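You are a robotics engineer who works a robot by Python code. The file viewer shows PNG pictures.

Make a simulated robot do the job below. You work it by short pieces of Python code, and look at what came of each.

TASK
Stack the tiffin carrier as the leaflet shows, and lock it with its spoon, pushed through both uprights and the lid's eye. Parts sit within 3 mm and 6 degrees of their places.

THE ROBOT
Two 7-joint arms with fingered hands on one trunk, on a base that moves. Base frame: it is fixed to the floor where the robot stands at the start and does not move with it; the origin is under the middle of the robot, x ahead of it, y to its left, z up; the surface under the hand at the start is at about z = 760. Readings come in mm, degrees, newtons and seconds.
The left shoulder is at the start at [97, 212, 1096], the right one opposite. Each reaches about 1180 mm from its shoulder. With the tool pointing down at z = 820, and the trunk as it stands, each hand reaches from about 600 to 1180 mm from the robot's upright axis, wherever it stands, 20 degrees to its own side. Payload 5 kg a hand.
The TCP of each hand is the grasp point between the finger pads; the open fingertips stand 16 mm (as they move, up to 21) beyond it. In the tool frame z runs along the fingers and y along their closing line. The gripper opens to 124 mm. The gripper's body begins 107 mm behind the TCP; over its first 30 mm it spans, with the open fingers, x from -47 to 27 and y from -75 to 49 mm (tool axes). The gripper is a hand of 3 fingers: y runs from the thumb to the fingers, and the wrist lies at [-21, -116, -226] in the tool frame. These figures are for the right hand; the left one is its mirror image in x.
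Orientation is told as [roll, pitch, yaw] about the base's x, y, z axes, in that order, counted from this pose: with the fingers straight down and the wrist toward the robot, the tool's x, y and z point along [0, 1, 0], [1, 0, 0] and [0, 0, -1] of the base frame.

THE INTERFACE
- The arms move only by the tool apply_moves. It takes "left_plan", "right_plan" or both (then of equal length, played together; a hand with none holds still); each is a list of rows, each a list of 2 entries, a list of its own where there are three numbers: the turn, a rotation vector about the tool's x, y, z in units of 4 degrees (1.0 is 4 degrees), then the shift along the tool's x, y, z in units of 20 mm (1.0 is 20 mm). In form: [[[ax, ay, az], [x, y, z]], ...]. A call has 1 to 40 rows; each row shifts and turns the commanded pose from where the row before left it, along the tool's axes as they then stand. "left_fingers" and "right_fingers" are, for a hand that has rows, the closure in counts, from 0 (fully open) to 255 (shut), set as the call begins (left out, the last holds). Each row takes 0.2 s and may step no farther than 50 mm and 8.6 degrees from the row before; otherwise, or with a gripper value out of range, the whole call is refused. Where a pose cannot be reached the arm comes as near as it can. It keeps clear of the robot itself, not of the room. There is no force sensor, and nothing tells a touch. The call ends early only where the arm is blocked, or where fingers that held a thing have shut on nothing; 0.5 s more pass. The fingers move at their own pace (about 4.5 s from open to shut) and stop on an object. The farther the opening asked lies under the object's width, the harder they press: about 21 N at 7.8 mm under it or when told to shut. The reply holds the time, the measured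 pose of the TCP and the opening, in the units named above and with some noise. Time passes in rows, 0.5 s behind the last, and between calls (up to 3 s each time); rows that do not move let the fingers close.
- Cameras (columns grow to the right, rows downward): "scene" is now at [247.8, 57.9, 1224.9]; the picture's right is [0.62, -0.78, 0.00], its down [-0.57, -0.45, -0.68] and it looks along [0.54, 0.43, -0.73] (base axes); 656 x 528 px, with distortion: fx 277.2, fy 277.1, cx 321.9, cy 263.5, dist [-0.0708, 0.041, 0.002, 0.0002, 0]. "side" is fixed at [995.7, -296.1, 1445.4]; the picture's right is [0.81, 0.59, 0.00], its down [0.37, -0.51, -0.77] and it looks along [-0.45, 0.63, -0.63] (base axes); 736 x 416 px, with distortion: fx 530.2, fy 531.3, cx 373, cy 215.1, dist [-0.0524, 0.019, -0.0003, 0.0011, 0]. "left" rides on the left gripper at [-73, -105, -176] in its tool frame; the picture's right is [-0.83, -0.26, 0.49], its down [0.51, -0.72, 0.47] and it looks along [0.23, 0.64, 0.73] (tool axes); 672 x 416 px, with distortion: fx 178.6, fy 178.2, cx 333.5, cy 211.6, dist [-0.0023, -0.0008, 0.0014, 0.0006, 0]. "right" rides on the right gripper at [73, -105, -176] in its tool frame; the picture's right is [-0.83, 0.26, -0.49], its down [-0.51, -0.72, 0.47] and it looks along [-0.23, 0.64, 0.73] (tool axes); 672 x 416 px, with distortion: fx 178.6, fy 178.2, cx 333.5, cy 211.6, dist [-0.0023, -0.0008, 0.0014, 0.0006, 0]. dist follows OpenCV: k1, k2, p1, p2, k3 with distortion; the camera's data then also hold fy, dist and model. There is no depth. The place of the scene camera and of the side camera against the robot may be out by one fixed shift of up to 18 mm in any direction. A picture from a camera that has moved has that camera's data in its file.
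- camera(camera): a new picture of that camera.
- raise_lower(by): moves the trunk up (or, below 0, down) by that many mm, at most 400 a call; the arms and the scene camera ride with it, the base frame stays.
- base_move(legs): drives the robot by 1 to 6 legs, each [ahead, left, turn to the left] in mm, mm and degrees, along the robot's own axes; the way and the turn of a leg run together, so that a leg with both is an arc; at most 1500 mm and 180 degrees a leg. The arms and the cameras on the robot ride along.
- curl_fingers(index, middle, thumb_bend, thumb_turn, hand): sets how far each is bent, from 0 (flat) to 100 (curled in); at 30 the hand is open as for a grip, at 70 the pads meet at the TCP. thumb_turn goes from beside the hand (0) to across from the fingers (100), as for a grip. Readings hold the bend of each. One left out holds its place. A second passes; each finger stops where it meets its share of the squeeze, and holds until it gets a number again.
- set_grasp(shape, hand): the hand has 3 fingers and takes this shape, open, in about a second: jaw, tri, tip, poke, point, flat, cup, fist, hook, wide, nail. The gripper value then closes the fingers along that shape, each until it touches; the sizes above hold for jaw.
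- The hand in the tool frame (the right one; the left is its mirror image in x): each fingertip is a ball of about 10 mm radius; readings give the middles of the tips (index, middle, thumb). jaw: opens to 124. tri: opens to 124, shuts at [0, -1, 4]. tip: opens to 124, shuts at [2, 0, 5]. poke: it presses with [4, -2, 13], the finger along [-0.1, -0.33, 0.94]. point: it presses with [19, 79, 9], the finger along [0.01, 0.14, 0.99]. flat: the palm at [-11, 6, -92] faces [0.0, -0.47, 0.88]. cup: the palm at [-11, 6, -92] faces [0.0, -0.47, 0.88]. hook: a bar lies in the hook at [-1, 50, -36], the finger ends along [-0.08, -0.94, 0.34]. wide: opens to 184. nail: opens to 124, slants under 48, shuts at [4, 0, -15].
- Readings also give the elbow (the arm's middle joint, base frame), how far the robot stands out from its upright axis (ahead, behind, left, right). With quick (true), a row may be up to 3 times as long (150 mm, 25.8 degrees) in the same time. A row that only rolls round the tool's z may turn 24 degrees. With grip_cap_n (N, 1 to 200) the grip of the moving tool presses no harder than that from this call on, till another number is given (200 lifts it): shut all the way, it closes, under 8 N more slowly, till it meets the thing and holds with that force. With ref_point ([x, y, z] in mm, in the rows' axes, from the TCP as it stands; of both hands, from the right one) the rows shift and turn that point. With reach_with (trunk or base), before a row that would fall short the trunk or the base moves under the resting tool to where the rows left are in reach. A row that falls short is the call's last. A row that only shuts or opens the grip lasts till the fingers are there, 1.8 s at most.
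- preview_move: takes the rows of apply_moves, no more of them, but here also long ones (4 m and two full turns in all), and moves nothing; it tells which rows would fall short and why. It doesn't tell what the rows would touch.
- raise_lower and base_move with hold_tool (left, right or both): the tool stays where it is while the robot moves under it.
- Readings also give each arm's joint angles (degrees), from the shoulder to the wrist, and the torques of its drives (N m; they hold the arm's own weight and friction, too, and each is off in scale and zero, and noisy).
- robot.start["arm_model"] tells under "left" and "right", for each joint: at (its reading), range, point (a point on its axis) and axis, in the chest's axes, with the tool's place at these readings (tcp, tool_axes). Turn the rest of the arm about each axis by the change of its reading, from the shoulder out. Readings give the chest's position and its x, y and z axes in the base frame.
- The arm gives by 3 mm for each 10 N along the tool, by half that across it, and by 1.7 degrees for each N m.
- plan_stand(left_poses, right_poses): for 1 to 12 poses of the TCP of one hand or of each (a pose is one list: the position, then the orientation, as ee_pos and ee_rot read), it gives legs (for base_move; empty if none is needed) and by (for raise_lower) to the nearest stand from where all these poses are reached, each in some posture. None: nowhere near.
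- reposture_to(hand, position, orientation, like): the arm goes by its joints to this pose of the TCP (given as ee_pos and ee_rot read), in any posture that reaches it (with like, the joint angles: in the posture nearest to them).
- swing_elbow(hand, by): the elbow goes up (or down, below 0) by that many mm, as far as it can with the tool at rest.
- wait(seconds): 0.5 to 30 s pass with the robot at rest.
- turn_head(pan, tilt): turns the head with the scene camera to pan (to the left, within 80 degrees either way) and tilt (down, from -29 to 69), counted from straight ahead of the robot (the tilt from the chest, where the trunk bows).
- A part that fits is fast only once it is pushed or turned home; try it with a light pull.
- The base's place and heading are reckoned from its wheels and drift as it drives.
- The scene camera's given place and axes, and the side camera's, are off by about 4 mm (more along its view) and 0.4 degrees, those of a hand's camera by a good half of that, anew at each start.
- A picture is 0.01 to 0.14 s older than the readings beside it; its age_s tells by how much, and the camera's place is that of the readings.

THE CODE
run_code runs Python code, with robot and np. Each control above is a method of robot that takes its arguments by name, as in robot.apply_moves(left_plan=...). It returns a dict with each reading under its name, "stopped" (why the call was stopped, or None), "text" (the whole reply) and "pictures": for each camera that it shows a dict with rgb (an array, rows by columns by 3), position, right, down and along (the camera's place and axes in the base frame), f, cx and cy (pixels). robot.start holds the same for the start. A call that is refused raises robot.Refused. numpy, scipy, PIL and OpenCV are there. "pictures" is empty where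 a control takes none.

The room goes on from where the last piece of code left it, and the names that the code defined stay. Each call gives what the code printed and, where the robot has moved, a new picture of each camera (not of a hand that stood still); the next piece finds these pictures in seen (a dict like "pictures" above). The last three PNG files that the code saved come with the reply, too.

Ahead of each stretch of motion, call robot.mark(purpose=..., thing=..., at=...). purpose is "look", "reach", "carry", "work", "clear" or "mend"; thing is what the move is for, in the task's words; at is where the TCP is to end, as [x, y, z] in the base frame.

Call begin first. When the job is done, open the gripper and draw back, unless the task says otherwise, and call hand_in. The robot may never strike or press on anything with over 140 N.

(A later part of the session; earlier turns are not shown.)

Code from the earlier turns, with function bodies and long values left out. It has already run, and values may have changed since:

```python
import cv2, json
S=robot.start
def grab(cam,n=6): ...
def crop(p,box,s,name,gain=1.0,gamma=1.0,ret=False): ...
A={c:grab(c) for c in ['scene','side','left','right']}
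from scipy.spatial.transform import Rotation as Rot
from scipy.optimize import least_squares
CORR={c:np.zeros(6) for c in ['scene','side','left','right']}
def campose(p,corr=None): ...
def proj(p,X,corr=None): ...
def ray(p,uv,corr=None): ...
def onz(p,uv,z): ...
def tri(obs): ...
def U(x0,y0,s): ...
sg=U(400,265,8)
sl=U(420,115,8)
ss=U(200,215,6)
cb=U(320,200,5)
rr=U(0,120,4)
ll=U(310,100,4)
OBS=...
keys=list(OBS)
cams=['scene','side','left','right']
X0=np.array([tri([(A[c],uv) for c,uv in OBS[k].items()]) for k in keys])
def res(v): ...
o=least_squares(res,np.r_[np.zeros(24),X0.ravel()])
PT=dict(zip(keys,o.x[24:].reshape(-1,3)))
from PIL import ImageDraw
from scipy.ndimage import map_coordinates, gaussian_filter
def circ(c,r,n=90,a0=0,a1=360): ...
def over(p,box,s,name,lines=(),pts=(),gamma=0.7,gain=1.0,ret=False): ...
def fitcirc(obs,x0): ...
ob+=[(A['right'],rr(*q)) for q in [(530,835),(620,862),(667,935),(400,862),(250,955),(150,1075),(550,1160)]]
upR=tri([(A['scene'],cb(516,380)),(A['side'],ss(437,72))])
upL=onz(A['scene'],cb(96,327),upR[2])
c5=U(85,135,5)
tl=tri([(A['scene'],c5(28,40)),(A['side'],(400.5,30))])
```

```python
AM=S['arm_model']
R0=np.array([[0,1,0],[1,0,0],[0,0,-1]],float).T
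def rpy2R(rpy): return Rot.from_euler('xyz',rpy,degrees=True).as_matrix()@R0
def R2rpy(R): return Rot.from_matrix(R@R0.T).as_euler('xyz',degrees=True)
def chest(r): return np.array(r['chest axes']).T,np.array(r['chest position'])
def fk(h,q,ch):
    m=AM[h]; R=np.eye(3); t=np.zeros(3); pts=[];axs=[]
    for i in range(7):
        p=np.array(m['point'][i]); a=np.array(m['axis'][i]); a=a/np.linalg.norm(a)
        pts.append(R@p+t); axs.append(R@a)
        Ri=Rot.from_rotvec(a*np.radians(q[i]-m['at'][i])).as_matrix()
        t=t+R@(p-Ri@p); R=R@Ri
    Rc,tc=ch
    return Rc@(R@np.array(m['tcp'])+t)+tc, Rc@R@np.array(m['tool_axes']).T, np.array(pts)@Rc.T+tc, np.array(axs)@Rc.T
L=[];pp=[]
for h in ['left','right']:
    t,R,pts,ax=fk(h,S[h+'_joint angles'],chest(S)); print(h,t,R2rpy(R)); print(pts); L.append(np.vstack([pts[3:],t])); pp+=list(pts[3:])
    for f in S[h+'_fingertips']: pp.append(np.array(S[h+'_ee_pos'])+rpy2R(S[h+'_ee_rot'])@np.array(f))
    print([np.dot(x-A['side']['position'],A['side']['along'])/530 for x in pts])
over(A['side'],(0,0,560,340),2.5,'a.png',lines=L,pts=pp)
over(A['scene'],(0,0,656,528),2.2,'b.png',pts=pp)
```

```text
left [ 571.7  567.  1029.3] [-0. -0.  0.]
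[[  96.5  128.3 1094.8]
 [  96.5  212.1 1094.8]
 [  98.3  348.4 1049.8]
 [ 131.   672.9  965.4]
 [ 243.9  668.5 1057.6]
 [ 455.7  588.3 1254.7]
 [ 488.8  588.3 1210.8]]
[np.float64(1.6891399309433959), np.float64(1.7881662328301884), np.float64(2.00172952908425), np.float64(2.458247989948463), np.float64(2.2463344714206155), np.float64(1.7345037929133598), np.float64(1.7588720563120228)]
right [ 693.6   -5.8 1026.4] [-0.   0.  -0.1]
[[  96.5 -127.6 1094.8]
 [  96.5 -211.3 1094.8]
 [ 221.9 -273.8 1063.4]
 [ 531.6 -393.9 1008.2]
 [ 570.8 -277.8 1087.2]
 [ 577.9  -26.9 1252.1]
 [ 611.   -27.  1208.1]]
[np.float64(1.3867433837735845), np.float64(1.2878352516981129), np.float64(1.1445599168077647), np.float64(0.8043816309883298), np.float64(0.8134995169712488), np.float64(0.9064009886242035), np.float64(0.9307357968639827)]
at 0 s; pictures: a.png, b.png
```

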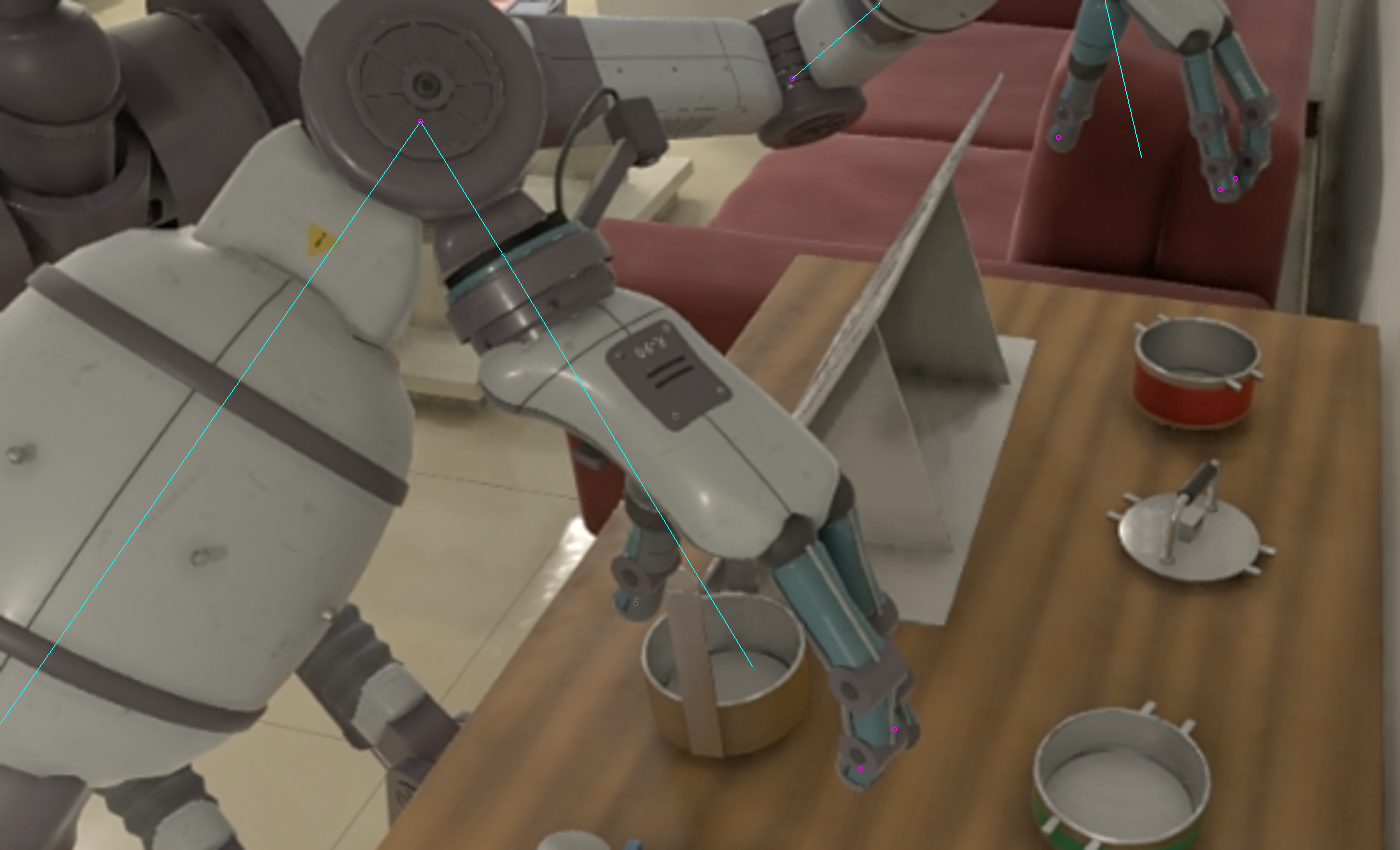

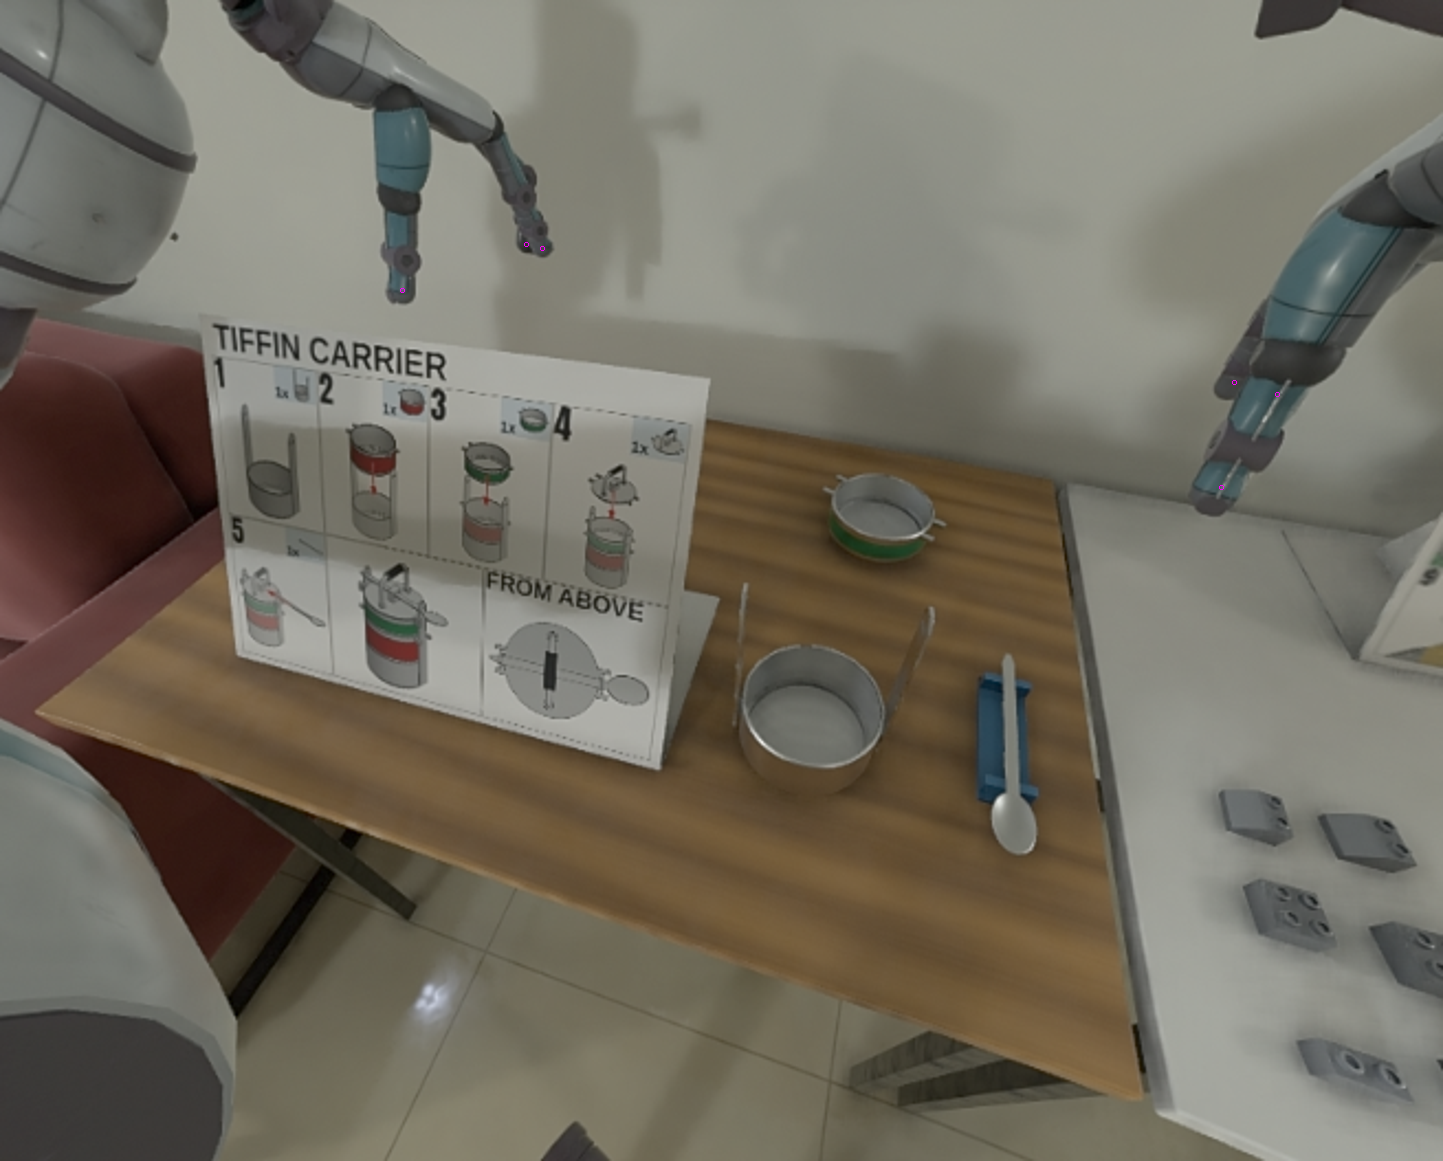

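```python
LBL,LBR,LTL,LTR=map(np.array,([243,609,762.],[407,221,762.],[380,668,1022.],[545,280,1022.]))
LP=np.array([LBR+(LBL-LBR)*a+(LTR-LBR)*b for a in np.linspace(0,1,29) for b in np.linspace(0,1,20)])
uT=np.array([np.cos(np.radians(21.3)),np.sin(np.radians(21.3)),0]); vT=np.array([-uT[1],uT[0],0])
from scipy.spatial import cKDTree
LT=cKDTree(LP)
def spheres(h,q,ch):
    t,R,pts,ax=fk(h,q,ch); sh,el,wr=pts[1],pts[3],pts[5]; s=[]
    d=(el-wr)/np.linalg.norm(el-wr)
    for k,r in [(0,58),(70,55),(140,78),(190,84),(250,80),(320,60),(380,55)]: s.append((*(wr+d*k),r))
    s.append((*el,75))
    for a in (0.3,0.5,0.7,0.85): s.append((*(sh+(el-sh)*a),55))
    m=1 if h=='right' else -1
    for p,r in [((73,-105,-176),30),((-21,-80,-175),45),((-12,-45,-135),42),((-8,-5,-105),38),((-4,35,-70),32),((-4,70,-25),30),((0,-70,-30),18),((0,-55,-80),22)]:
        s.append((*(t+R@np.array([p[0]*m,p[1],p[2]])),r))
    return np.array(s)
def clear(h,q,ch):
    s=spheres(h,q,ch); d=LT.query(s[:,:3])[0]-s[:,3]
    return d.min(), (965-s[:,:3]@uT-s[:,3]).min()
def ik(h,pos,R,ch,q0,elz=None,w=0.02):
    lo,hi=np.array(AM[h]['range']).T; q0=np.clip(q0,lo+.01,hi-.01)
    def r(q):
        t,Rq,pts,_=fk(h,q,ch)
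        e=np.r_[t-pos,5*np.degrees(Rot.from_matrix(Rq@R.T).as_rotvec()),w*(q-q0)]
        return e if elz is None else np.r_[e,0.03*(pts[3][2]-elz)]
    o=least_squares(r,q0,bounds=(lo,hi),max_nfev=60); return o.x,np.linalg.norm(o.fun[:6])
ch0=chest(S)
for dz in (150,270):
  ch=(ch0[0],ch0[1]+[0,0,dz]); print('dz',dz)
  for h,nm,pos,yaws in [('left','red',[590,678,795],[-109,-70,30,71]),('left','base',[505,146,850],[-151,-110,-61,-15,29]),('left','baseup',[505,146,1000],[-61,-15,29]),('left','lid',[684,490,816],[2]),('right','base',[505,146,850],[29]),('right','baseup',[505,146,1000],[29]),('right','green',[773,218,785],[0]),('right','spoon',[530,-18,785],[111,-69]),('right','spoonin',[600,-20,920],[29,209])]:
    for y in yaws:
        q,e=ik(h,np.array(pos),rpy2R([0,0,y]),ch,np.array(S[h+'_joint angles']),elz=1400)
        print(h,nm,y,'err %.1f'%e,q,'el',fk(h,q,ch)[2][3],np.array(clear(h,q,ch)))
```

```text
dz 150
left red -109 err 0.1 [ 139.1   67.1 -147.    62.8  149.3  -79.7 -137.7] el [ 302.5  645.1 1262.8] [77.4 19.9]
left red -70 err 0.1 [ 146.    78.6 -147.    72.8  150.7  -59.7 -106.9] el [ 214.   677.2 1256.2] [46.5 87. ]
left red 30 err 0.0 [-66.   85.9  72.4 105.4  42.7 -40.1  69.3] el [  94.6  691.8 1234.2] [-13.3  70.4]
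left red 71 err 0.1 [ 84.9  86.9 -75.8 106.3  40.6 -71.8 107.3] el [ 148.4  687.9 1211.6] [-18.7  96.9]
left base -151 err 0.0 [ 146.8   38.2 -140.5  116.2  137.2  -53.8 -110.7] el [ 470.2  490.3 1359.6] [ -4.4 250.5]
left base -110 err 0.0 [ 149.9   48.3 -144.9  123.6  132.7  -30.9  -78.9] el [ 412.6  555.9 1354.9] [  7.6 277.7]
left base -61 err 0.1 [ 150.1   57.  -147.   136.3   44.1  -22.6   39.8] el [ 361.   602.9 1331.9] [ 22.  334.7]
left base -15 err 6.8 [ 145.9   48.5 -145.6  144.    20.   -58.8  106. ] el [ 418.7  556.8 1332. ] [ 63.6 297.7]
left base 29 err 0.0 [ 146.5   27.7 -143.8  143.6   43.4  -82.4  154.1] el [ 511.9  416.1 1371.4] [ 68.1 261.9]
left baseup -61 err 0.0 [ 164.9   65.3 -137.2  141.3   83.   -35.1   13.6] el [ 285.2  636.7 1364.5] [ 77.7 365.6]
left baseup -15 err 40.0 [ 155.3   58.9 -124.8  144.    59.1  -61.    77.8] el [ 343.7  606.4 1361.8] [112.4 323.4]
left baseup 29 err 30.4 [ 148.4   42.5 -116.   144.    66.5  -94.9  130. ] el [ 448.2  511.6 1374.8] [ 81.8 286.6]
left lid 2 err 0.1 [ 151.8   76.1 -147.   109.3   46.5  -32.1   62. ] el [ 230.1  671.9 1276.6] [21.  52.3]
right base 29 err 0.0 [ 145.6    3.3 -132.1  129.7   34.8  -58.5  122.3] el [ 555.1 -212.  1385.8] [ 76.1 341.6]
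right baseup 29 err 0.0 [ 145.4   17.1 -109.4  134.2   54.9  -68.6   99.3] el [ 540.3 -319.8 1391.3] [ 76.2 341.6]
right green 0 err 0.0 [ 143.6  -16.8 -147.    84.1   68.5  -39.7  120.8] el [ 536.1  -54.  1355.3] [82.3 71.9]
right spoon 111 err 0.1 [ 141.    27.9 -142.2  115.1  142.   -19.   -79.7] el [ 521.8 -415.7 1331.6] [168.4 399. ]
right spoon -69 err 0.9 [ 110.6   20.  -107.1  119.1   61.5 -114.9  172. ] el [ 539.2 -342.8 1114.8] [137.  373.7]
right spoonin 29 err 0.0 [ 149.5   35.1 -131.7  132.1   41.   -47.7   90.8] el [ 478.1 -464.7 1387.5] [266.1 313.3]
right spoonin 209 err 122.4 [ 155.     3.5 -147.    90.7  154.7  -80.1  172. ] el [ 528.5 -220.9 1453.4] [282.5 202.3]
dz 270
left red -109 err 0.1 [ 114.    62.  -129.8   50.3  150.7  -77.5 -144. ] el [ 335.7  621.6 1291.9] [97. 20.]
left red -70 err 0.2 [ 100.    74.2 -104.9   62.   149.   -58.4 -112.6] el [ 240.2  663.  1285.4] [56.5 87.2]
left red 30 err 0.1 [ 55.6  84.7 -59.6  96.2  29.1 -33.2  81.9] el [ 139.1  685.7 1300.8] [-0.9 70.5]
left red 71 err 0.1 [ 102.3   78.9 -107.4   97.1   35.5  -61.8  118.7] el [ 207.5  675.1 1305. ] [12.9 96.8]
left base -151 err 0.0 [ 128.6   39.5 -132.6  108.6  124.7  -53.2 -108.4] el [ 483.5  495.8 1360.2] [ -4.4 244.4]
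left base -110 err 0.0 [ 128.3   49.9 -133.7  115.7  118.1  -30.4  -75.4] el [ 425.1  561.6 1355.1] [  7.6 271.8]
left base -61 err 0.0 [ 128.3   55.9 -138.5  127.5   24.8  -22.1   48.4] el [ 385.6  594.8 1351. ] [ 22.  314.7]
left base -15 err 0.0 [ 129.8   44.2 -146.3  135.2    4.5  -60.8  113.8] el [ 454.9  531.2 1360.4] [ 66.2 273.3]
left base 29 err 0.0 [ 129.7   27.2 -144.8  134.    31.3  -84.8  155.5] el [ 532.5  412.4 1366.3] [ 68.1 244. ]
left baseup -61 err 0.0 [ 127.9   68.8 -115.4  137.9   62.6  -37.9   16.4] el [ 300.6  646.3 1357.4] [ 77.7 358. ]
left baseup -15 err 18.3 [ 128.7   60.6 -119.4  144.    31.9  -64.9   84.4] el [ 359.3  613.6 1360.9] [111.1 332.4]
left baseup 29 err 8.7 [ 130.    42.9 -120.3  144.    43.5  -98.1  135.1] el [ 468.3  515.3 1374.6] [ 71.9 266.5]
left lid 2 err 0.3 [ 97.   75.1 -96.9 100.7  35.8 -31.3  61.4] el [ 232.7  665.2 1285.2] [23.5 52.3]
right base 29 err 0.0 [ 131.3    1.7 -137.7  121.4   23.2  -61.2  123.7] el [ 575.7 -201.1 1385.5] [ 76.1 341.6]
right baseup 29 err 0.0 [ 130.9   15.8 -115.3  131.1   38.4  -71.8  101.2] el [ 565.1 -310.6 1392.1] [ 76.2 341.6]
right green 0 err 0.0 [ 128.1  -15.7 -147.    73.9   58.3  -42.7  121.5] el [ 552.7  -63.1 1354. ] [82.3 71.9]
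right spoon 111 err 0.1 [ 125.4   27.8 -138.3  105.3  131.   -18.2  -78. ] el [ 530.8 -413.1 1335.8] [168.4 399. ]
right spoon -69 err 0.5 [ 105.2   16.9 -115.8  109.3   54.  -105.5  172. ] el [ 528.8 -319.6 1187.2] [136.9 373.9]
right spoonin 29 err 0.0 [ 132.2   35.3 -129.8  126.2   26.4  -50.6   92.5] el [ 502.7 -465.5 1388.1] [266.1 313.3]
right spoonin 209 err 174.8 [  38.3  -23.   -12.8  106.5  -48.2 -115.   140.2] el [151.8 -17.1 929.7] [187.1 353. ]
at 0 s; pictures: none, as the robot has not moved
```

```python
robot.mark(purpose="reach",thing="red tin",at=[590,678,800])
r=robot.raise_lower(by=270); print(r['text']); last=r
```

```text
clock: 3.9
left_ee_pos: [573.5, 566.7, 1297.9]
left_ee_rot: [-0.3, 0.3, -0.2]
left_gripper_width: 123.6
left_shape: jaw
left_bend: [30.0, 30.0, 30.0, 97.0]
left_fingertips: [[-9.4, 70.7, 4.7], [15.5, 71.1, 5.0], [-0.3, -72.0, 2.1]]
left_joint angles: [35.6, 76.1, 3.4, 107.4, 75.0, -87.5, 16.1]
left_joint torques: [17.57, 30.87, 14.26, -1.46, -0.08, 0.88, 0.46]
left_elbow: [95.1, 676.7, 1286.1]
right_ee_pos: [694.7, -7.0, 1296.4]
right_ee_rot: [0.1, 0.2, 0.1]
right_gripper_width: 123.6
right_shape: jaw
right_bend: [30.0, 30.0, 30.0, 97.0]
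right_fingertips: [[8.8, 71.6, 4.2], [-15.6, 72.5, 5.2], [0.0, -72.1, 2.7]]
right_joint angles: [81.4, 21.3, -48.4, 105.4, 42.8, -111.2, 55.4]
right_joint torques: [41.17, 2.89, 14.32, 5.17, -0.9, 0.83, -0.08]
right_elbow: [451.4, -358.1, 1257.2]
trunk travel left (down, up): [-555.0, 9.0]
robot x, y, heading: [0.9, 4.7, 0.1]
stands out: [791.0, 260.0, 759.0, 448.0]
chest position: [-7.3, 0.7, 1374.3]
chest axes: [[0.9881, -0.0002, -0.154], [0.0002, 1.0, -0.0003], [0.154, 0.0002, 0.9881]]
head pan, tilt: [38.5, 46.9]
at 4 s; pictures: scene, right, left, side
```

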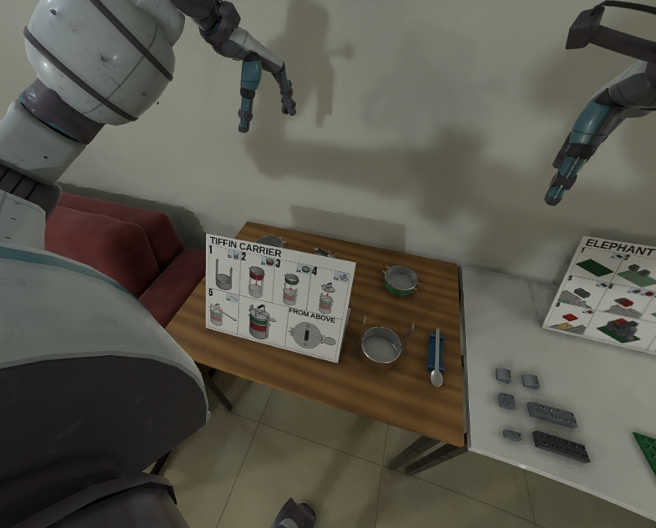

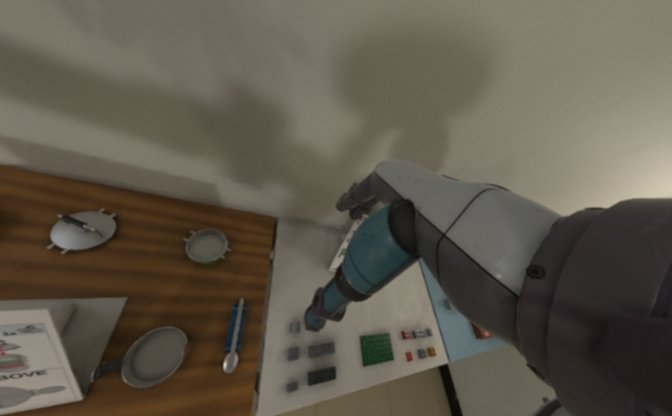

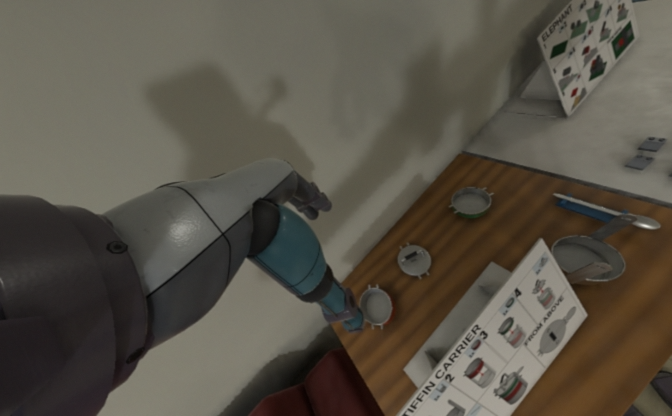

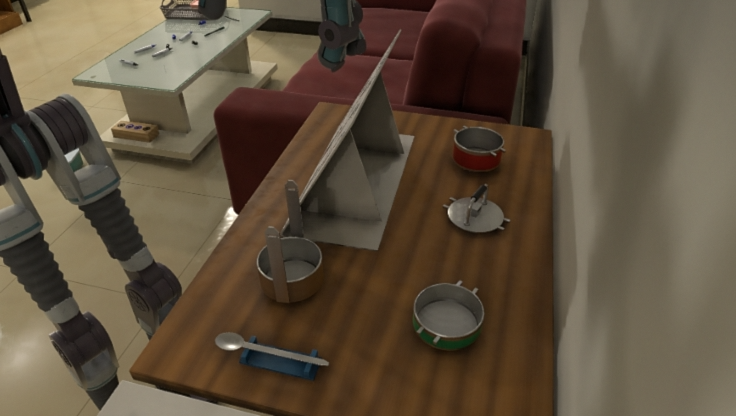

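```python
def grab(cam,n=6):
    ps=[robot.camera(camera=cam)['pictures'][cam] for i in range(n)]
    p=dict(ps[-1]); p['rgb']=np.mean([q['rgb'].astype(float) for q in ps],0)
    for k in ['position','right','down','along']:
        p[k]=np.mean([q[k] for q in ps],0)
    p['name']=cam; p['sd']=np.std([q['position'] for q in ps],0)
    return p
B={c:grab(c,10) for c in cams}
for c in cams: print(c,B[c]['position'],B[c]['sd'].tolist())
print(robot.camera(camera='left').keys())
crop(B['side'],(245,170,335,310),9,'a.png',gamma=0.7)
crop(B['left'],(540,185,672,300),9,'b.png',gamma=0.6)
crop(B['right'],(60,280,260,416),7,'c.png',gamma=0.6)
```

```text
scene [ 113.7   58.3 1526.3] [1.4210854715202004e-14, 0.0, 2.2737367544323206e-13]
side [ 995.7 -296.1 1445.4] [0.0, 5.684341886080802e-14, 2.2737367544323206e-13]
left [ 470.3  494.3 1475.3] [5.684341886080802e-14, 5.684341886080802e-14, 2.2737367544323206e-13]
right [ 591.8   68.2 1471.3] [1.1368683772161603e-13, 1.4210854715202004e-14, 2.2737367544323206e-13]
dict_keys(['stopped', 'text', 'taken', 'pictures'])
at 4 s; pictures: a.png, b.png, c.png
```

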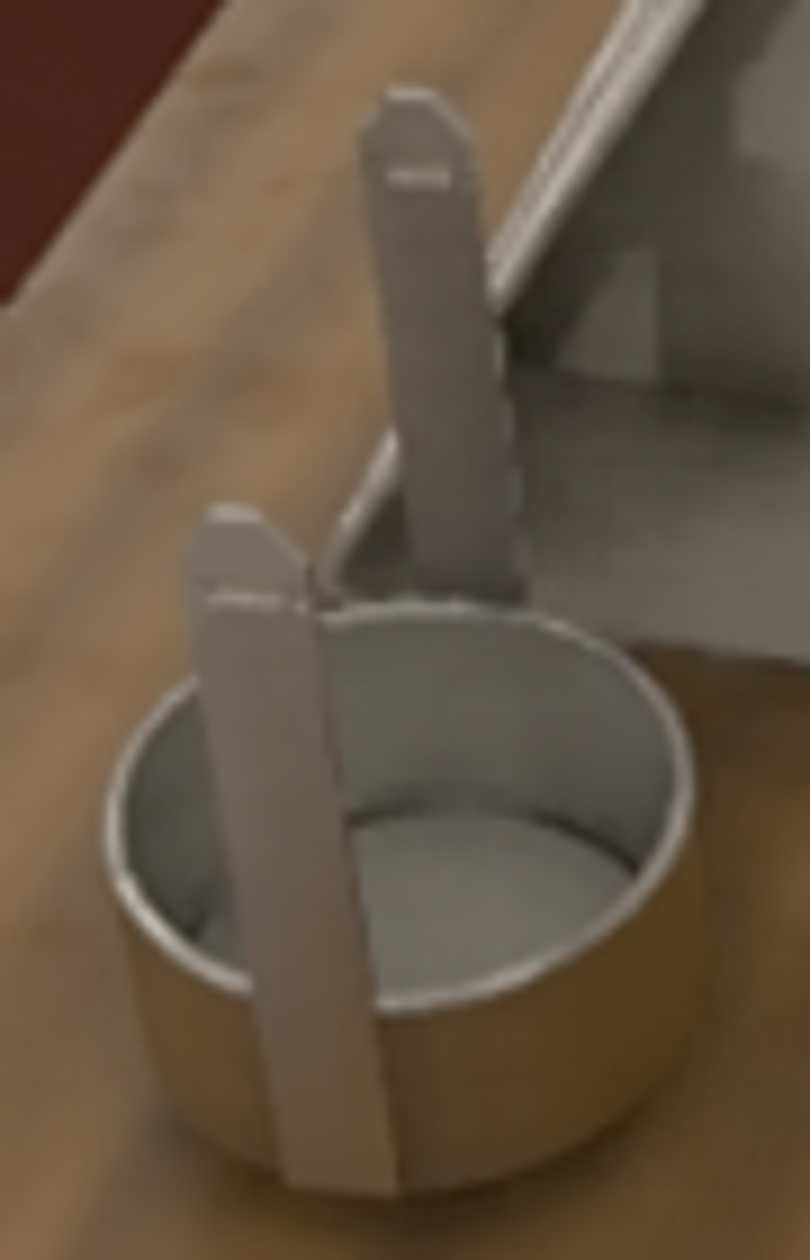

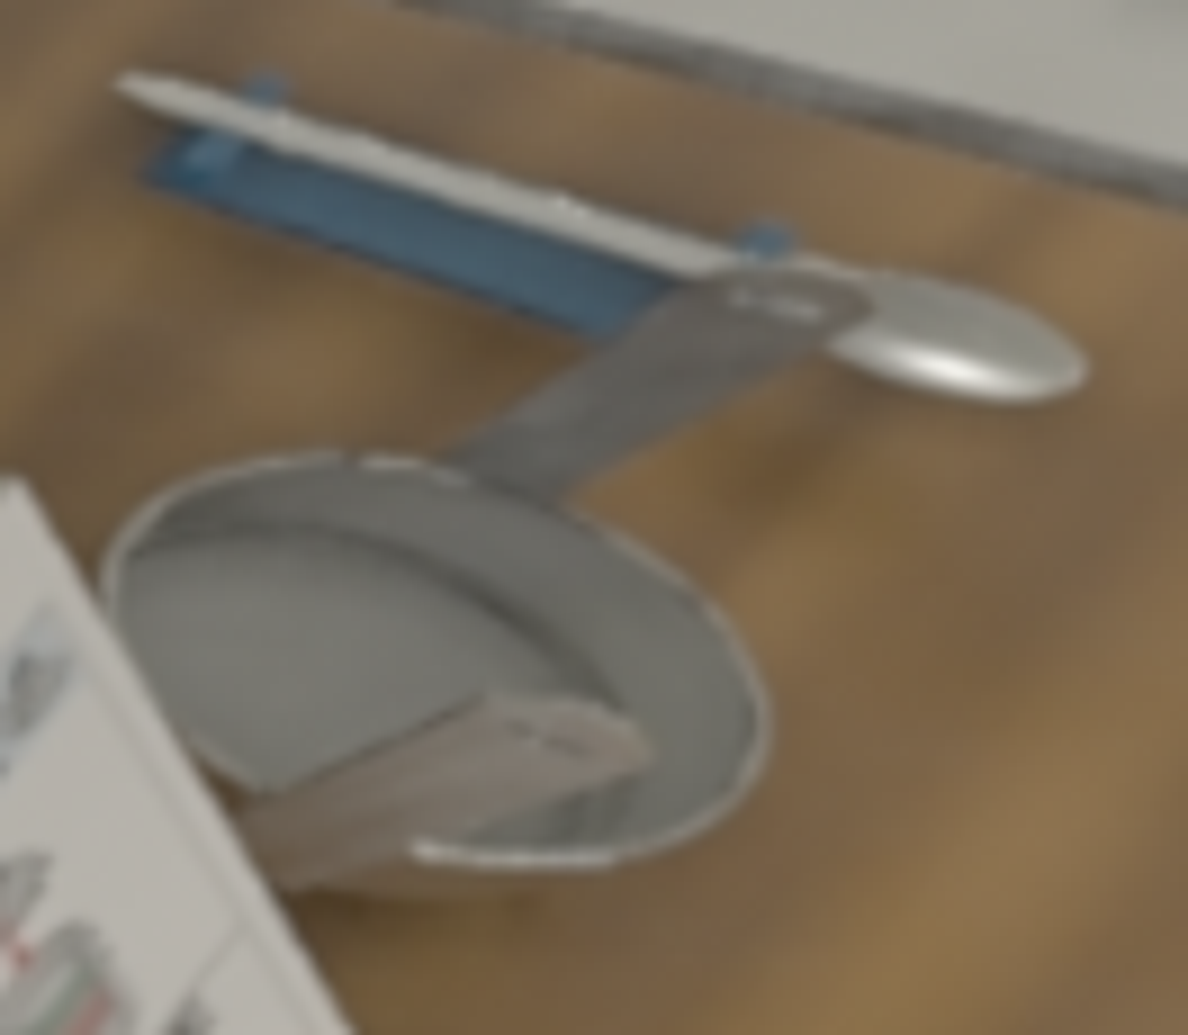

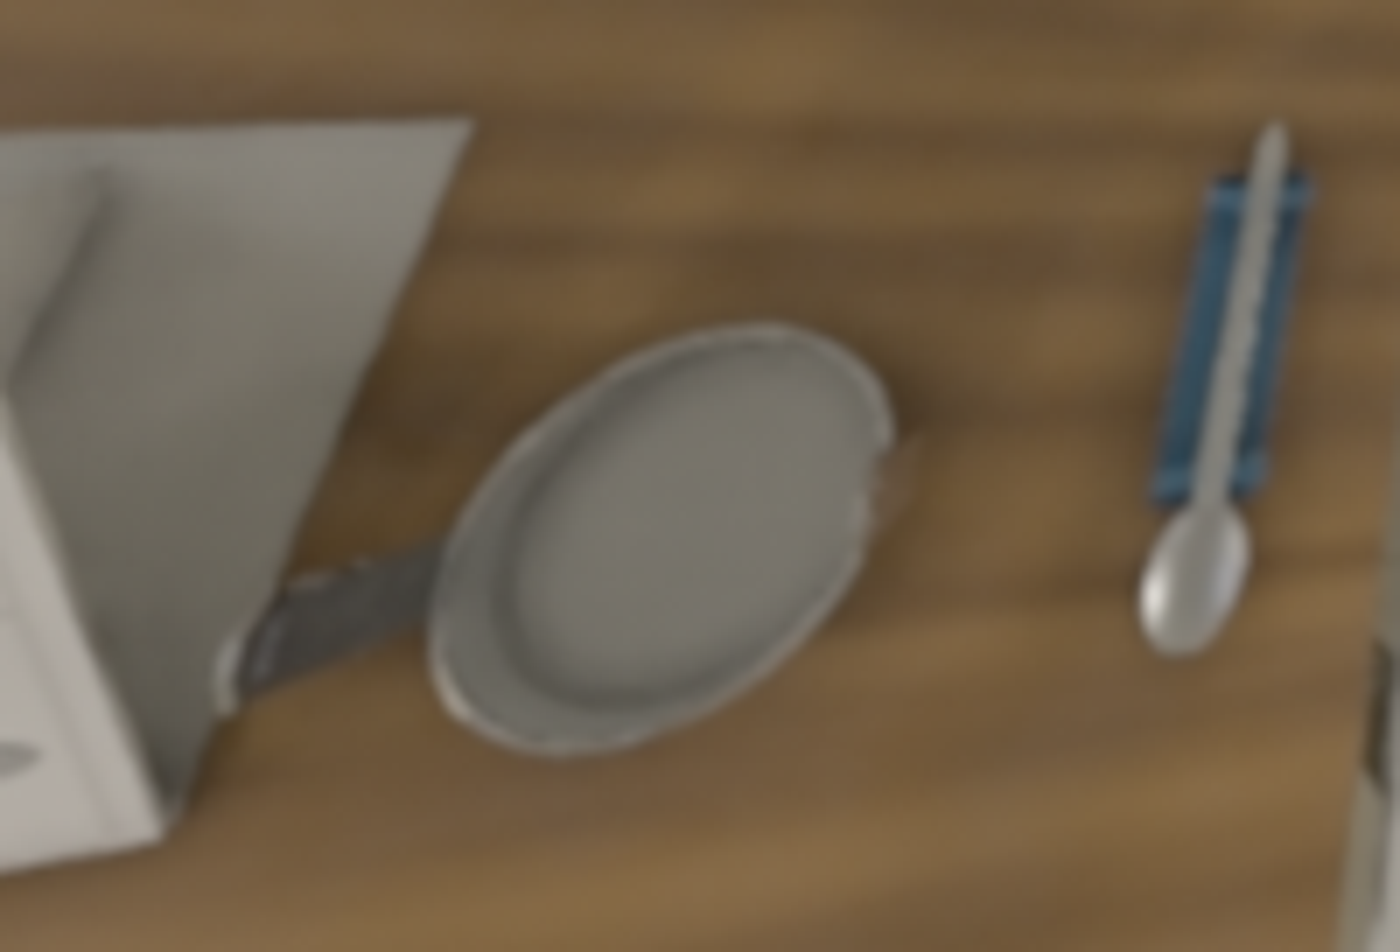

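```python
IM={}; ICORR={}
def addim(k,p): p['id']=k; IM[k]=p; ICORR[k]=np.zeros(6); return p
for c in ['scene','left','right']: addim('A'+c,A[c])
for c in cams: addim('B'+c,B[c])
def campose(p,corr=None):
    if corr is None: corr=CORR[p['name']]+ICORR.get(p.get('id'),0)
    if '_R' not in p:
        u,s,vt=np.linalg.svd(np.array([p['right'],p['down'],p['along']]).T); p['_R']=u@vt
    R=p['_R']
    t=np.array(p['position'],float)+(R@corr[:3] if p['name'] in('left','right') else corr[:3])
    return R@cv2.Rodrigues(np.radians(corr[3:]))[0],t
G=dict(bx=505,by=146,ba=118.8,bz=814,rr=53.5,ud=58,uz=933,sz=915,la=66,lb=14.5,ldz=0.5,
  gx=773.5,gy=218,ga=89.6,gz=799,rx=590,ry=678,ra=-18.7,rz=815,lx=684,ly=490.5,lya=1.9,lz=771,
  stx=677,sty=39.5,stz=781,sbx=507,sby=-27,cx=582,cy=293.5,cz=763)
def loc(x,y,a,z,p):
    c,s=np.cos(np.radians(a)),np.sin(np.radians(a)); return np.array([x+c*p[0]-s*p[1],y+s*p[0]+c*p[1],z+p[2]])
def lug(n,i,j):
    if n=='l': return lambda g:loc(g['lx'],g['ly'],g['lya'],g['lz'],(i*g['la'],j*g['lb'],0))
    return lambda g:loc(g[n+'x'],g[n+'y'],g[n+'a'],g[n+'z'],(i*g['la'],j*g['lb'],-g['ldz']))
F={'g+n':lug('g',1,1),'g+f':lug('g',1,-1),'g-n':lug('g',-1,1),'g-f':lug('g',-1,-1),
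'ln+':lug('l',-1,1),'ln-':lug('l',-1,-1),'lf+':lug('l',1,1),'lf-':lug('l',1,-1),
'rn+':lug('r',-1,1),'rn-':lug('r',-1,-1),'rf+':lug('r',1,1),'rf-':lug('r',1,-1),
'stip':lambda g:np.array([g['stx'],g['sty'],g['stz']]),'sbowl':lambda g:np.array([g['sbx'],g['sby'],g['stz']]),'leafc':lambda g:np.array([g['cx'],g['cy'],g['cz']]),
'uR':lambda g:loc(g['bx'],g['by'],g['ba'],g['uz'],(-g['ud'],0,0)),'uL':lambda g:loc(g['bx'],g['by'],g['ba'],g['uz'],(g['ud'],0,0)),
'sR':lambda g:loc(g['bx'],g['by'],g['ba'],g['sz'],(-g['ud'],0,0)),'sL':lambda g:loc(g['bx'],g['by'],g['ba'],g['sz'],(g['ud'],0,0))}
PO=[(('B' if c=='side' else 'A')+c,k,np.array(uv),0.7 if k[0]=='s' else 0.4) for k in OBS for c,uv in OBS[k].items()]
s9=U(245,170,9); l9=U(540,185,9); r7=U(60,280,7)
PO+=[(i,k,np.array(uv),s) for i,k,uv,s in [('Bside','uR',s9(232,514),.3),('Bside','uL',s9(410,94),.3),('Bside','sR',s9(246,599),.3),('Bside','sL',s9(420,179),.3),
 ('Ascene','uR',cb(516,385),.6),('Ascene','uL',cb(96,331),.6),('Bright','uL',r7(226,683),.6),('Bleft','sR',l9(775,303),.5),('Bleft','sL',l9(543,738),.6),
 ('Bleft','stip',l9(117,82),.7),('Bleft','sbowl',l9(1085,372),.7),('Bright','stip',r7(1276,122),.7),('Bright','sbowl',r7(1176,657),.7),('Bright','leafc',r7(476,119),.5)]]
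def ridge(p,c,r,w=2.0,n=120,thr=10,excl=()):
    g=np.asarray(p['rgb'],float).min(2); g=(g/255)**0.9*255
    ang=np.linspace(0,360,n,endpoint=False); a=np.radians(ang)
    X=np.c_[c[0]+r*np.cos(a),c[1]+r*np.sin(a),np.full(n,c[2])]; uv=proj(p,X)
    T=np.roll(uv,-1,0)-np.roll(uv,1,0); N=np.c_[T[:,1],-T[:,0]]; N/=np.linalg.norm(N,axis=1)[:,None]
    out=[]; s=np.arange(-w-2.5,w+2.51,0.1)
    for i in range(n):
        if any((ang[i]-lo)%360<(hi-lo)%360 for lo,hi in excl): continue
        q=uv[i]+s[:,None]*N[i]
        if q.min()<2 or q[:,0].max()>g.shape[1]-3 or q[:,1].max()>g.shape[0]-3: continue
        x0,y0=np.maximum(q.min(0).astype(int)-4,0); sub=g[y0:y0+30+int(2*w),x0:x0+30+int(2*w)]
        v=map_coordinates(sub,[q[:,1]-y0,q[:,0]-x0],order=3,mode='nearest')
        d=v[12:-12]*2-v[:-24]-v[24:]; k=np.argmax(d[13:-13])+25
        if min(v[k]-v[k-20],v[k]-v[k+20])>thr and 25<k<len(s)-26: out.append(q[k])
    return np.array(out)
CO=[]
def rays(p,uvs):
    K=np.array([[p['f'],0,p['cx']],[0,p['fy'],p['cy']],[0,0,1]])
    n=cv2.undistortPointsIter(np.array(uvs,float).reshape(-1,1,2),K,np.array(p['dist'],float),None,None,(3,50,1e-9))[:,0]
    return np.c_[n,np.ones(len(n))]
def addrim(i,n,**k):
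    uv=ridge(IM[i],[G[n+'x'],G[n+'y'],G[n+'z']],G['rr'],**k)
    CO[:]=[c for c in CO if c[:2]!=(i,n)]
    if len(uv)>5: CO.append((i,n,uv,rays(IM[i],uv)))
    return len(uv)
def rimres(p,corr,c,r,uv,nr):
    R,t=campose(p,corr); d=nr@R.T; X=t+d*((c[2]-t[2])/d[:,2])[:,None]
    e=X-c; rad=np.linalg.norm(e,axis=1); e/=rad[:,None]; Y=c+e*r
    a=proj(p,Y,corr); T=proj(p,Y+np.c_[-e[:,1],e[:,0],0*rad],corr)-a; T/=np.linalg.norm(T,axis=1)[:,None]
    return (uv-a)[:,0]*T[:,1]-(uv-a)[:,1]*T[:,0]
PRI={'ldz':(0.5,1.0)}
def bundle(free_im=None,freeG=None,mounts=True,verbose=True):
    gk=list(G) if freeG is None else freeG; ik_=[i for i in (IM if free_im is None else free_im) if IM[i]['name']!='side']; ck=cams if mounts else []
    def unpack(v):
        g=dict(G); g.update(zip(gk,v)); o=len(gk); C=dict(CORR); I=dict(ICORR)
        for c in ck: C[c]=v[o:o+6]; o+=6
        for i in ik_: I[i]=v[o:o+6]; o+=6
        return g,C,I
    def res(v):
        g,C,I=unpack(v); r=[]; cc={i:C[IM[i]['name']]+I[i] for i in IM}
        for i in IM:
            ob=[o for o in PO if o[0]==i]
            if ob: r.append(((proj(IM[i],np.array([F[o[1]](g) for o in ob]),cc[i])-np.array([o[2] for o in ob]))/np.array([[o[3]] for o in ob])).ravel())
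        for i,n,uv,nr in CO: r.append(rimres(IM[i],cc[i],np.array([g[n+'x'],g[n+'y'],g[n+'z']]),g['rr'],uv,nr)/0.6)
        for c in ck: r.append(np.r_[C[c][:3]/(10 if c in('scene','side') else 1.6),C[c][3:]/(0.35 if c in('scene','side') else 0.2)])
        for i in ik_: r.append(np.r_[I[i][:3]/0.7,I[i][3:]/0.12])
        r.append([(g[k]-m)/s for k,(m,s) in PRI.items()])
        return np.concatenate(r)
    v0=np.concatenate([[G[k] for k in gk]]+[CORR[c] for c in ck]+[ICORR[i] for i in ik_])
    o=least_squares(res,v0,loss='soft_l1',f_scale=1.5,max_nfev=25); g,C,I=unpack(o.x); G.update(g); CORR.update(C); ICORR.update(I)
    if verbose:
        print({k:round(float(G[k]),1) for k in gk})
        for c in ck: print(c,np.round(CORR[c],2).tolist())
        for i in ik_: print(i,np.round(ICORR[i],2).tolist())
        print('big',[(i,k,np.round(proj(IM[i],F[k](G))-uv,1).tolist()) for i,k,uv,s in PO if np.abs(proj(IM[i],F[k](G))-uv).max()>2*s])
        print('rims',[(i,n,len(uv),round(float(np.sqrt(np.mean(rimres(IM[i],None,np.array([G[n+'x'],G[n+'y'],G[n+'z']]),G['rr'],uv,nr)**2))),2)) for i,n,uv,nr in CO])
for it in range(2):
    for i,ns in dict(Ascene='bg',Aright='bg',Aleft='g',Bside='bgr',Bleft='bgr',Bright='bg',Bscene='bg').items():
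        for n in ns: addrim(i,n,thr=5,w=2 if it==0 else 1)
    bundle(verbose=it==1)
```

```text
{'bx': 505.9, 'by': 144.1, 'ba': 118.6, 'bz': 817.4, 'rr': 53.7, 'ud': 58.6, 'uz': 937.5, 'sz': 918.6, 'la': 66.2, 'lb': 14.5, 'ldz': 1.5, 'gx': 774.2, 'gy': 218.0, 'ga': 89.6, 'gz': 800.9, 'rx': 590.0, 'ry': 675.8, 'ra': -18.0, 'rz': 818.3, 'lx': 684.6, 'ly': 489.6, 'lya': 1.8, 'lz': 773.1, 'stx': 678.0, 'sty': 38.9, 'stz': 783.7, 'sbx': 508.1, 'sby': -29.5, 'cx': 583.3, 'cy': 293.1, 'cz': 765.0}
scene [9.11, -8.03, -1.9, 0.09, 0.17, 0.1]
side [6.95, 1.43, -4.1, 0.04, -0.19, 0.12]
left [0.46, 0.11, 1.64, 0.0, 0.01, -0.15]
right [0.31, -0.0, -2.48, -0.01, 0.02, 0.04]
Ascene [0.27, 0.13, -0.15, 0.04, -0.02, 0.02]
Aleft [-0.03, -0.02, 0.2, 0.01, -0.06, -0.08]
Aright [-0.03, -0.11, -0.44, 0.02, -0.02, 0.09]
Bscene [-0.23, -0.16, 0.14, -0.03, 0.04, -0.01]
Bleft [0.12, 0.04, 0.07, -0.01, 0.07, 0.03]
Bright [0.09, 0.11, 0.08, -0.02, 0.03, -0.07]
big [('Aright', 'g-n', [-0.8, -0.2]), ('Aleft', 'g-n', [-0.1, -0.9]), ('Aright', 'sbowl', [3.6, 0.3]), ('Bright', 'uL', [-0.2, -3.2])]
rims [('Ascene', 'b', 107, 0.2), ('Ascene', 'g', 75, 0.16), ('Aright', 'b', 67, 0.24), ('Aright', 'g', 49, 0.14), ('Aleft', 'g', 80, 0.18), ('Bside', 'b', 101, 0.17), ('Bside', 'g', 110, 0.16), ('Bside', 'r', 114, 0.19), ('Bleft', 'b', 77, 0.16), ('Bleft', 'g', 41, 0.12), ('Bleft', 'r', 77, 0.23), ('Bright', 'b', 56, 0.15), ('Bright', 'g', 46, 0.25), ('Bscene', 'b', 97, 0.19), ('Bscene', 'g', 47, 0.21)]
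at 4 s; pictures: none, as the robot has not moved
```

```python
PO[:]=[o for o in PO if (o[0],o[1]) not in [('Aright','sbowl'),('Bright','uL')]]
ch=chest(last)
for h,nm,pos,yaws in [('left','red',[590,676,795],[-108,-90,72,90]),('left','base',[506,144,845],[29,46]),('left','baseup',[506,144,985],[29,46]),('left','mid',[700,350,985],[-30,0,29]),('left','lid',[684,490,816],[2])]:
    for y in yaws:
      for elz in (1100,1250,1400):
        q,e=ik(h,np.array(pos),rpy2R([0,0,y]),ch,np.array(last[h+'_joint angles']),elz=elz,w=0.005)
        print(h,nm,y,'err %.1f'%e,q,'el',fk(h,q,ch)[2][3],np.array(clear(h,q,ch)))
print(onz(B['side'],(551,130),762)@uT,onz(B['side'],(553,410),762)@uT)
```

```text
left red -108 err 0.3 [  59.    35.4   20.4   18.9   23.8 -109.2 -147.8] el [ 328.2  499.6 1151.8] [14.7 22.2]
left red -108 err 0.2 [  76.    45.8 -122.6   18.7  155.6  -91.3 -147.8] el [ 332.3  534.4 1215.4] [49.5 22.1]
left red -108 err 0.9 [  78.1   45.5 -132.5   20.   164.   -90.1 -149. ] el [ 335.4  534.9 1222.9] [53.9 22.9]
left red -90 err 0.0 [  49.1   37.1   16.4   32.2   44.2 -106.6 -126.8] el [ 281.3  508.9 1106.5] [-25.7  49.8]
left red -90 err 0.1 [  76.8   54.3 -114.5   32.2  154.2  -79.2 -131.2] el [ 290.3  581.8 1242.2] [52.  49.8]
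left red -90 err 0.3 [  80.7   53.1 -126.9   32.4  164.   -78.1 -133.8] el [ 300.6  577.6 1253.5] [57.7 50.1]
left red 72 err 0.0 [ 19.7  55.3 -19.5  85.6  18.9 -77.4  86.2] el [  98.8  598.6 1099.8] [-47.   98.5]
left red 72 err 0.0 [ 57.6  70.4 -80.3  85.6  36.6 -66.  108.7] el [ 162.   651.4 1248. ] [-7.4 98.5]
left red 72 err 0.0 [ 104.2   61.7 -147.    85.6   49.   -51.1  127.3] el [ 258.3  624.4 1363.5] [30.1 98.5]
left red 90 err 0.0 [ 26.7  53.8 -25.4  81.6  19.7 -88.4 100.8] el [ 133.8  589.1 1099.8] [-52.6 109.9]
left red 90 err 0.1 [ 63.4  66.8 -85.4  81.6  43.1 -76.  121.1] el [ 194.5  638.  1244.7] [ -1.8 109.9]
left red 90 err 0.0 [ 102.9   57.4 -146.4   81.6   61.7  -58.6  135.5] el [ 288.4  604.8 1360.7] [ 41.4 109.9]
left base 29 err 0.0 [ 49.1  45.  -76.7 123.8  12.7 -97.8 101.6] el [ 253.7  525.6 1099.1] [ 70.5 342.4]
left base 29 err 0.0 [  82.1   42.4 -114.9  123.9   26.   -89.2  125.8] el [ 367.3  511.2 1248.6] [ 70.5 342.4]
left base 29 err 0.0 [ 106.2   25.4 -145.2  123.9   35.5  -74.7  150. ] el [ 453.9  398.7 1398.1] [ 70.5 322.3]
left base 46 err 0.0 [  52.9   41.   -79.8  120.9   18.  -108.5  117.9] el [ 284.4  499.3 1099.1] [ 60.6 349.3]
left base 46 err 0.0 [  83.1   37.9 -114.8  120.9   35.7  -97.   140.8] el [ 391.   480.6 1248.7] [ 60.6 349.3]
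left base 46 err 0.0 [ 105.9   21.6 -143.3  120.9   48.5  -78.4  161.1] el [ 465.5  368.4 1398.2] [ 60.6 322.5]
left baseup 29 err 0.0 [  49.2   43.   -60.4  133.9   20.  -112.9   92. ] el [ 266.3  515.8 1099.5] [ 69.4 342.4]
left baseup 29 err 0.0 [  78.5   48.   -92.7  133.9   34.1 -102.5  113. ] el [ 337.   544.1 1249. ] [ 69.4 342.4]
left baseup 29 err 0.0 [ 106.    41.6 -123.1  133.9   43.2  -88.8  130.1] el [ 389.8  507.5 1398.7] [ 69.4 342.4]
left baseup 46 err 0.3 [  73.8   43.4  -86.7  130.7   37.9 -115.   125.6] el [ 350.9  514.8 1215.3] [ 51.  349.2]
left baseup 46 err 0.0 [  80.1   43.3  -93.5  130.7   41.3 -112.   129.8] el [ 364.7  514.5 1249. ] [ 51.  349.3]
left baseup 46 err 0.0 [ 105.5   37.1 -121.5  130.7   53.2  -95.9  144.9] el [ 412.2  476.5 1398.8] [ 51.  332.9]
left mid -30 err 0.0 [ 38.1  48.1 -22.   98.6  60.3 -70.5  -8.1] el [ 202.5  559.7 1100. ] [ 58.8 108.8]
left mid -30 err 0.0 [ 64.4  64.1 -64.5  98.6  73.5 -49.2   2.3] el [ 217.9  628.5 1249. ] [110.  108.8]
left mid -30 err 0.0 [ 109.8   62.4 -124.5   98.6   85.9  -28.     8.5] el [ 260.1  622.6 1397.9] [110.  108.8]
left mid 0 err 0.0 [ 37.8  48.7 -26.3 105.5  38.8 -74.7  30. ] el [ 199.5  561.3 1099.9] [65.2 89. ]
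left mid 0 err 0.0 [ 65.6  63.5 -67.6 105.5  47.5 -59.1  48. ] el [ 223.4  625.7 1248.9] [87.8 89. ]
left mid 0 err 0.0 [ 109.4   61.4 -123.8  105.5   51.   -42.6   66. ] el [ 267.5  618.  1397.9] [87.8 89. ]
left mid 29 err 0.0 [ 42.3  46.3 -33.3 106.9  24.2 -89.9  60.7] el [ 227.6  544.6 1099.8] [66.  86.8]
left mid 29 err 0.0 [ 70.3  59.2 -73.4 106.9  37.5 -78.1  80.3] el [ 258.5  605.8 1248.9] [82.7 86.8]
left mid 29 err 0.0 [ 108.    56.4 -122.2  106.9   46.5  -63.6   97.2] el [ 302.3  593.9 1398.2] [82.7 86.8]
left lid 2 err 0.0 [ 27.2  53.7 -27.3  88.5  42.9 -49.9  21.7] el [ 135.8  588.4 1099.8] [-39.   52.3]
left lid 2 err 0.0 [ 64.5  66.7 -85.   88.5  46.5 -32.8  47.4] el [ 197.8  637.5 1248.1] [ 8.6 52.3]
left lid 2 err 0.7 [  92.8   63.5 -124.4   88.5   41.4  -23.5   67.4] el [ 249.   627.4 1325.6] [36.  52.2]
965.2942776261458 969.3075279815914
at 4 s; pictures: none, as the robot has not moved
```

```python
from scipy.interpolate import PchipInterpolator
def pose(h,r=None):
    r=r or last; return np.array(r[h+'_ee_pos'],float),rpy2R(r[h+'_ee_rot'])
def rows_from(poses):
    rows=[]
    for (p0,Ra),(p1,Rb) in zip(poses[:-1],poses[1:]):
        rows.append([(np.degrees(Rot.from_matrix(Ra.T@Rb).as_rotvec())/4).tolist(),(Ra.T@(p1-p0)/20).tolist()])
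    return rows
def path(h,wps,v=35,w=7,n=None,start=None):
    s=np.r_[last[h+'_ee_pos'],last[h+'_ee_rot']] if start is None else np.array(start,float)
    W=np.array([s]+[np.array(x,float) for x in wps])
    d=np.array([max(np.linalg.norm(b[:3]-a[:3])/v,np.linalg.norm(b[3:]-a[3:])/w,1e-3) for a,b in zip(W[:-1],W[1:])]); T=np.r_[0,np.cumsum(d)]
    f=PchipInterpolator(T,W,axis=0); tt=np.linspace(0,T[-1],600); Q=f(tt); dq=np.diff(Q,axis=0)
    sl_=np.r_[0,np.cumsum(np.maximum(np.maximum(np.linalg.norm(dq[:,:3],axis=1)/v,np.linalg.norm(dq[:,3:],axis=1)/w),1e-9))]
    if n is None: n=int(np.ceil(sl_[-1]+(2 if sl_[-1]>2 else 0.5)))
    sp=np.minimum(1,np.minimum(np.arange(1,n+1),np.arange(n,0,-1))/3); u=np.r_[0,np.cumsum(sp)]/sp.sum()*sl_[-1]
    Q=f(np.interp(u,sl_,tt)); return [(q[:3],rpy2R(q[3:])) for q in Q]
def status(h):
    r=last; print('stopped:',r['stopped'],'| t',r['clock'])
    print(h,r[h+'_ee_pos'],r[h+'_ee_rot'],'w',r[h+'_gripper_width'],r[h+'_fingertips'],'q',r[h+'_joint angles'],'tq',r[h+'_joint torques'],'el',r[h+'_elbow'],'chest',r['chest position'],'clear',np.array(clear(h,r[h+'_joint angles'],chest(r))))
def go(h,wps,fingers=None,cap=None,pad=0,**k):
    global last
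    rows=rows_from(path(h,wps,**k))+[[[0,0,0],[0,0,0]]]*pad; a={h+'_plan':rows}
    if fingers is not None: a[h+'_fingers']=fingers
    if cap is not None: a['grip_cap_n']=cap
    last=robot.apply_moves(**a); status(h)
def sim(h,wps,**k):
    ps=path(h,wps,**k); q=np.array(last[h+'_joint angles']); ch=chest(last); out=[]
    for p,R in ps[1:]:
        q,e=ik(h,p,R,ch,q); out.append([e,*clear(h,q,ch)])
    out=np.array(out); print('n',len(ps)-1,'maxerr',out[:,0].max().round(1),'min clear',out[:,1:].min(0),'q',q,'el',fk(h,q,ch)[2][3])
    print(robot.preview_move(**{h+'_plan':rows_from(ps)})['text'])
W=[[590,650,1120,0,0,-62],[588,676,900,0,0,-90]]
sim('left',W+[[588,676,807,0,0,-90]])
```

```text
n 20 maxerr 0.0 min clear [-7.8 51.7] q [  48.    48.   -19.4   35.6   82.1  -97.9 -119.8] el [ 246.7  559.9 1137.4]
every row is in reach
left fingertips at the last pose, as now bent (base frame): [[580.0, 607.0, 805.0], [605.0, 607.0, 804.0], [589.0, 750.0, 808.0]]
at 4 s; pictures: scene, side
```

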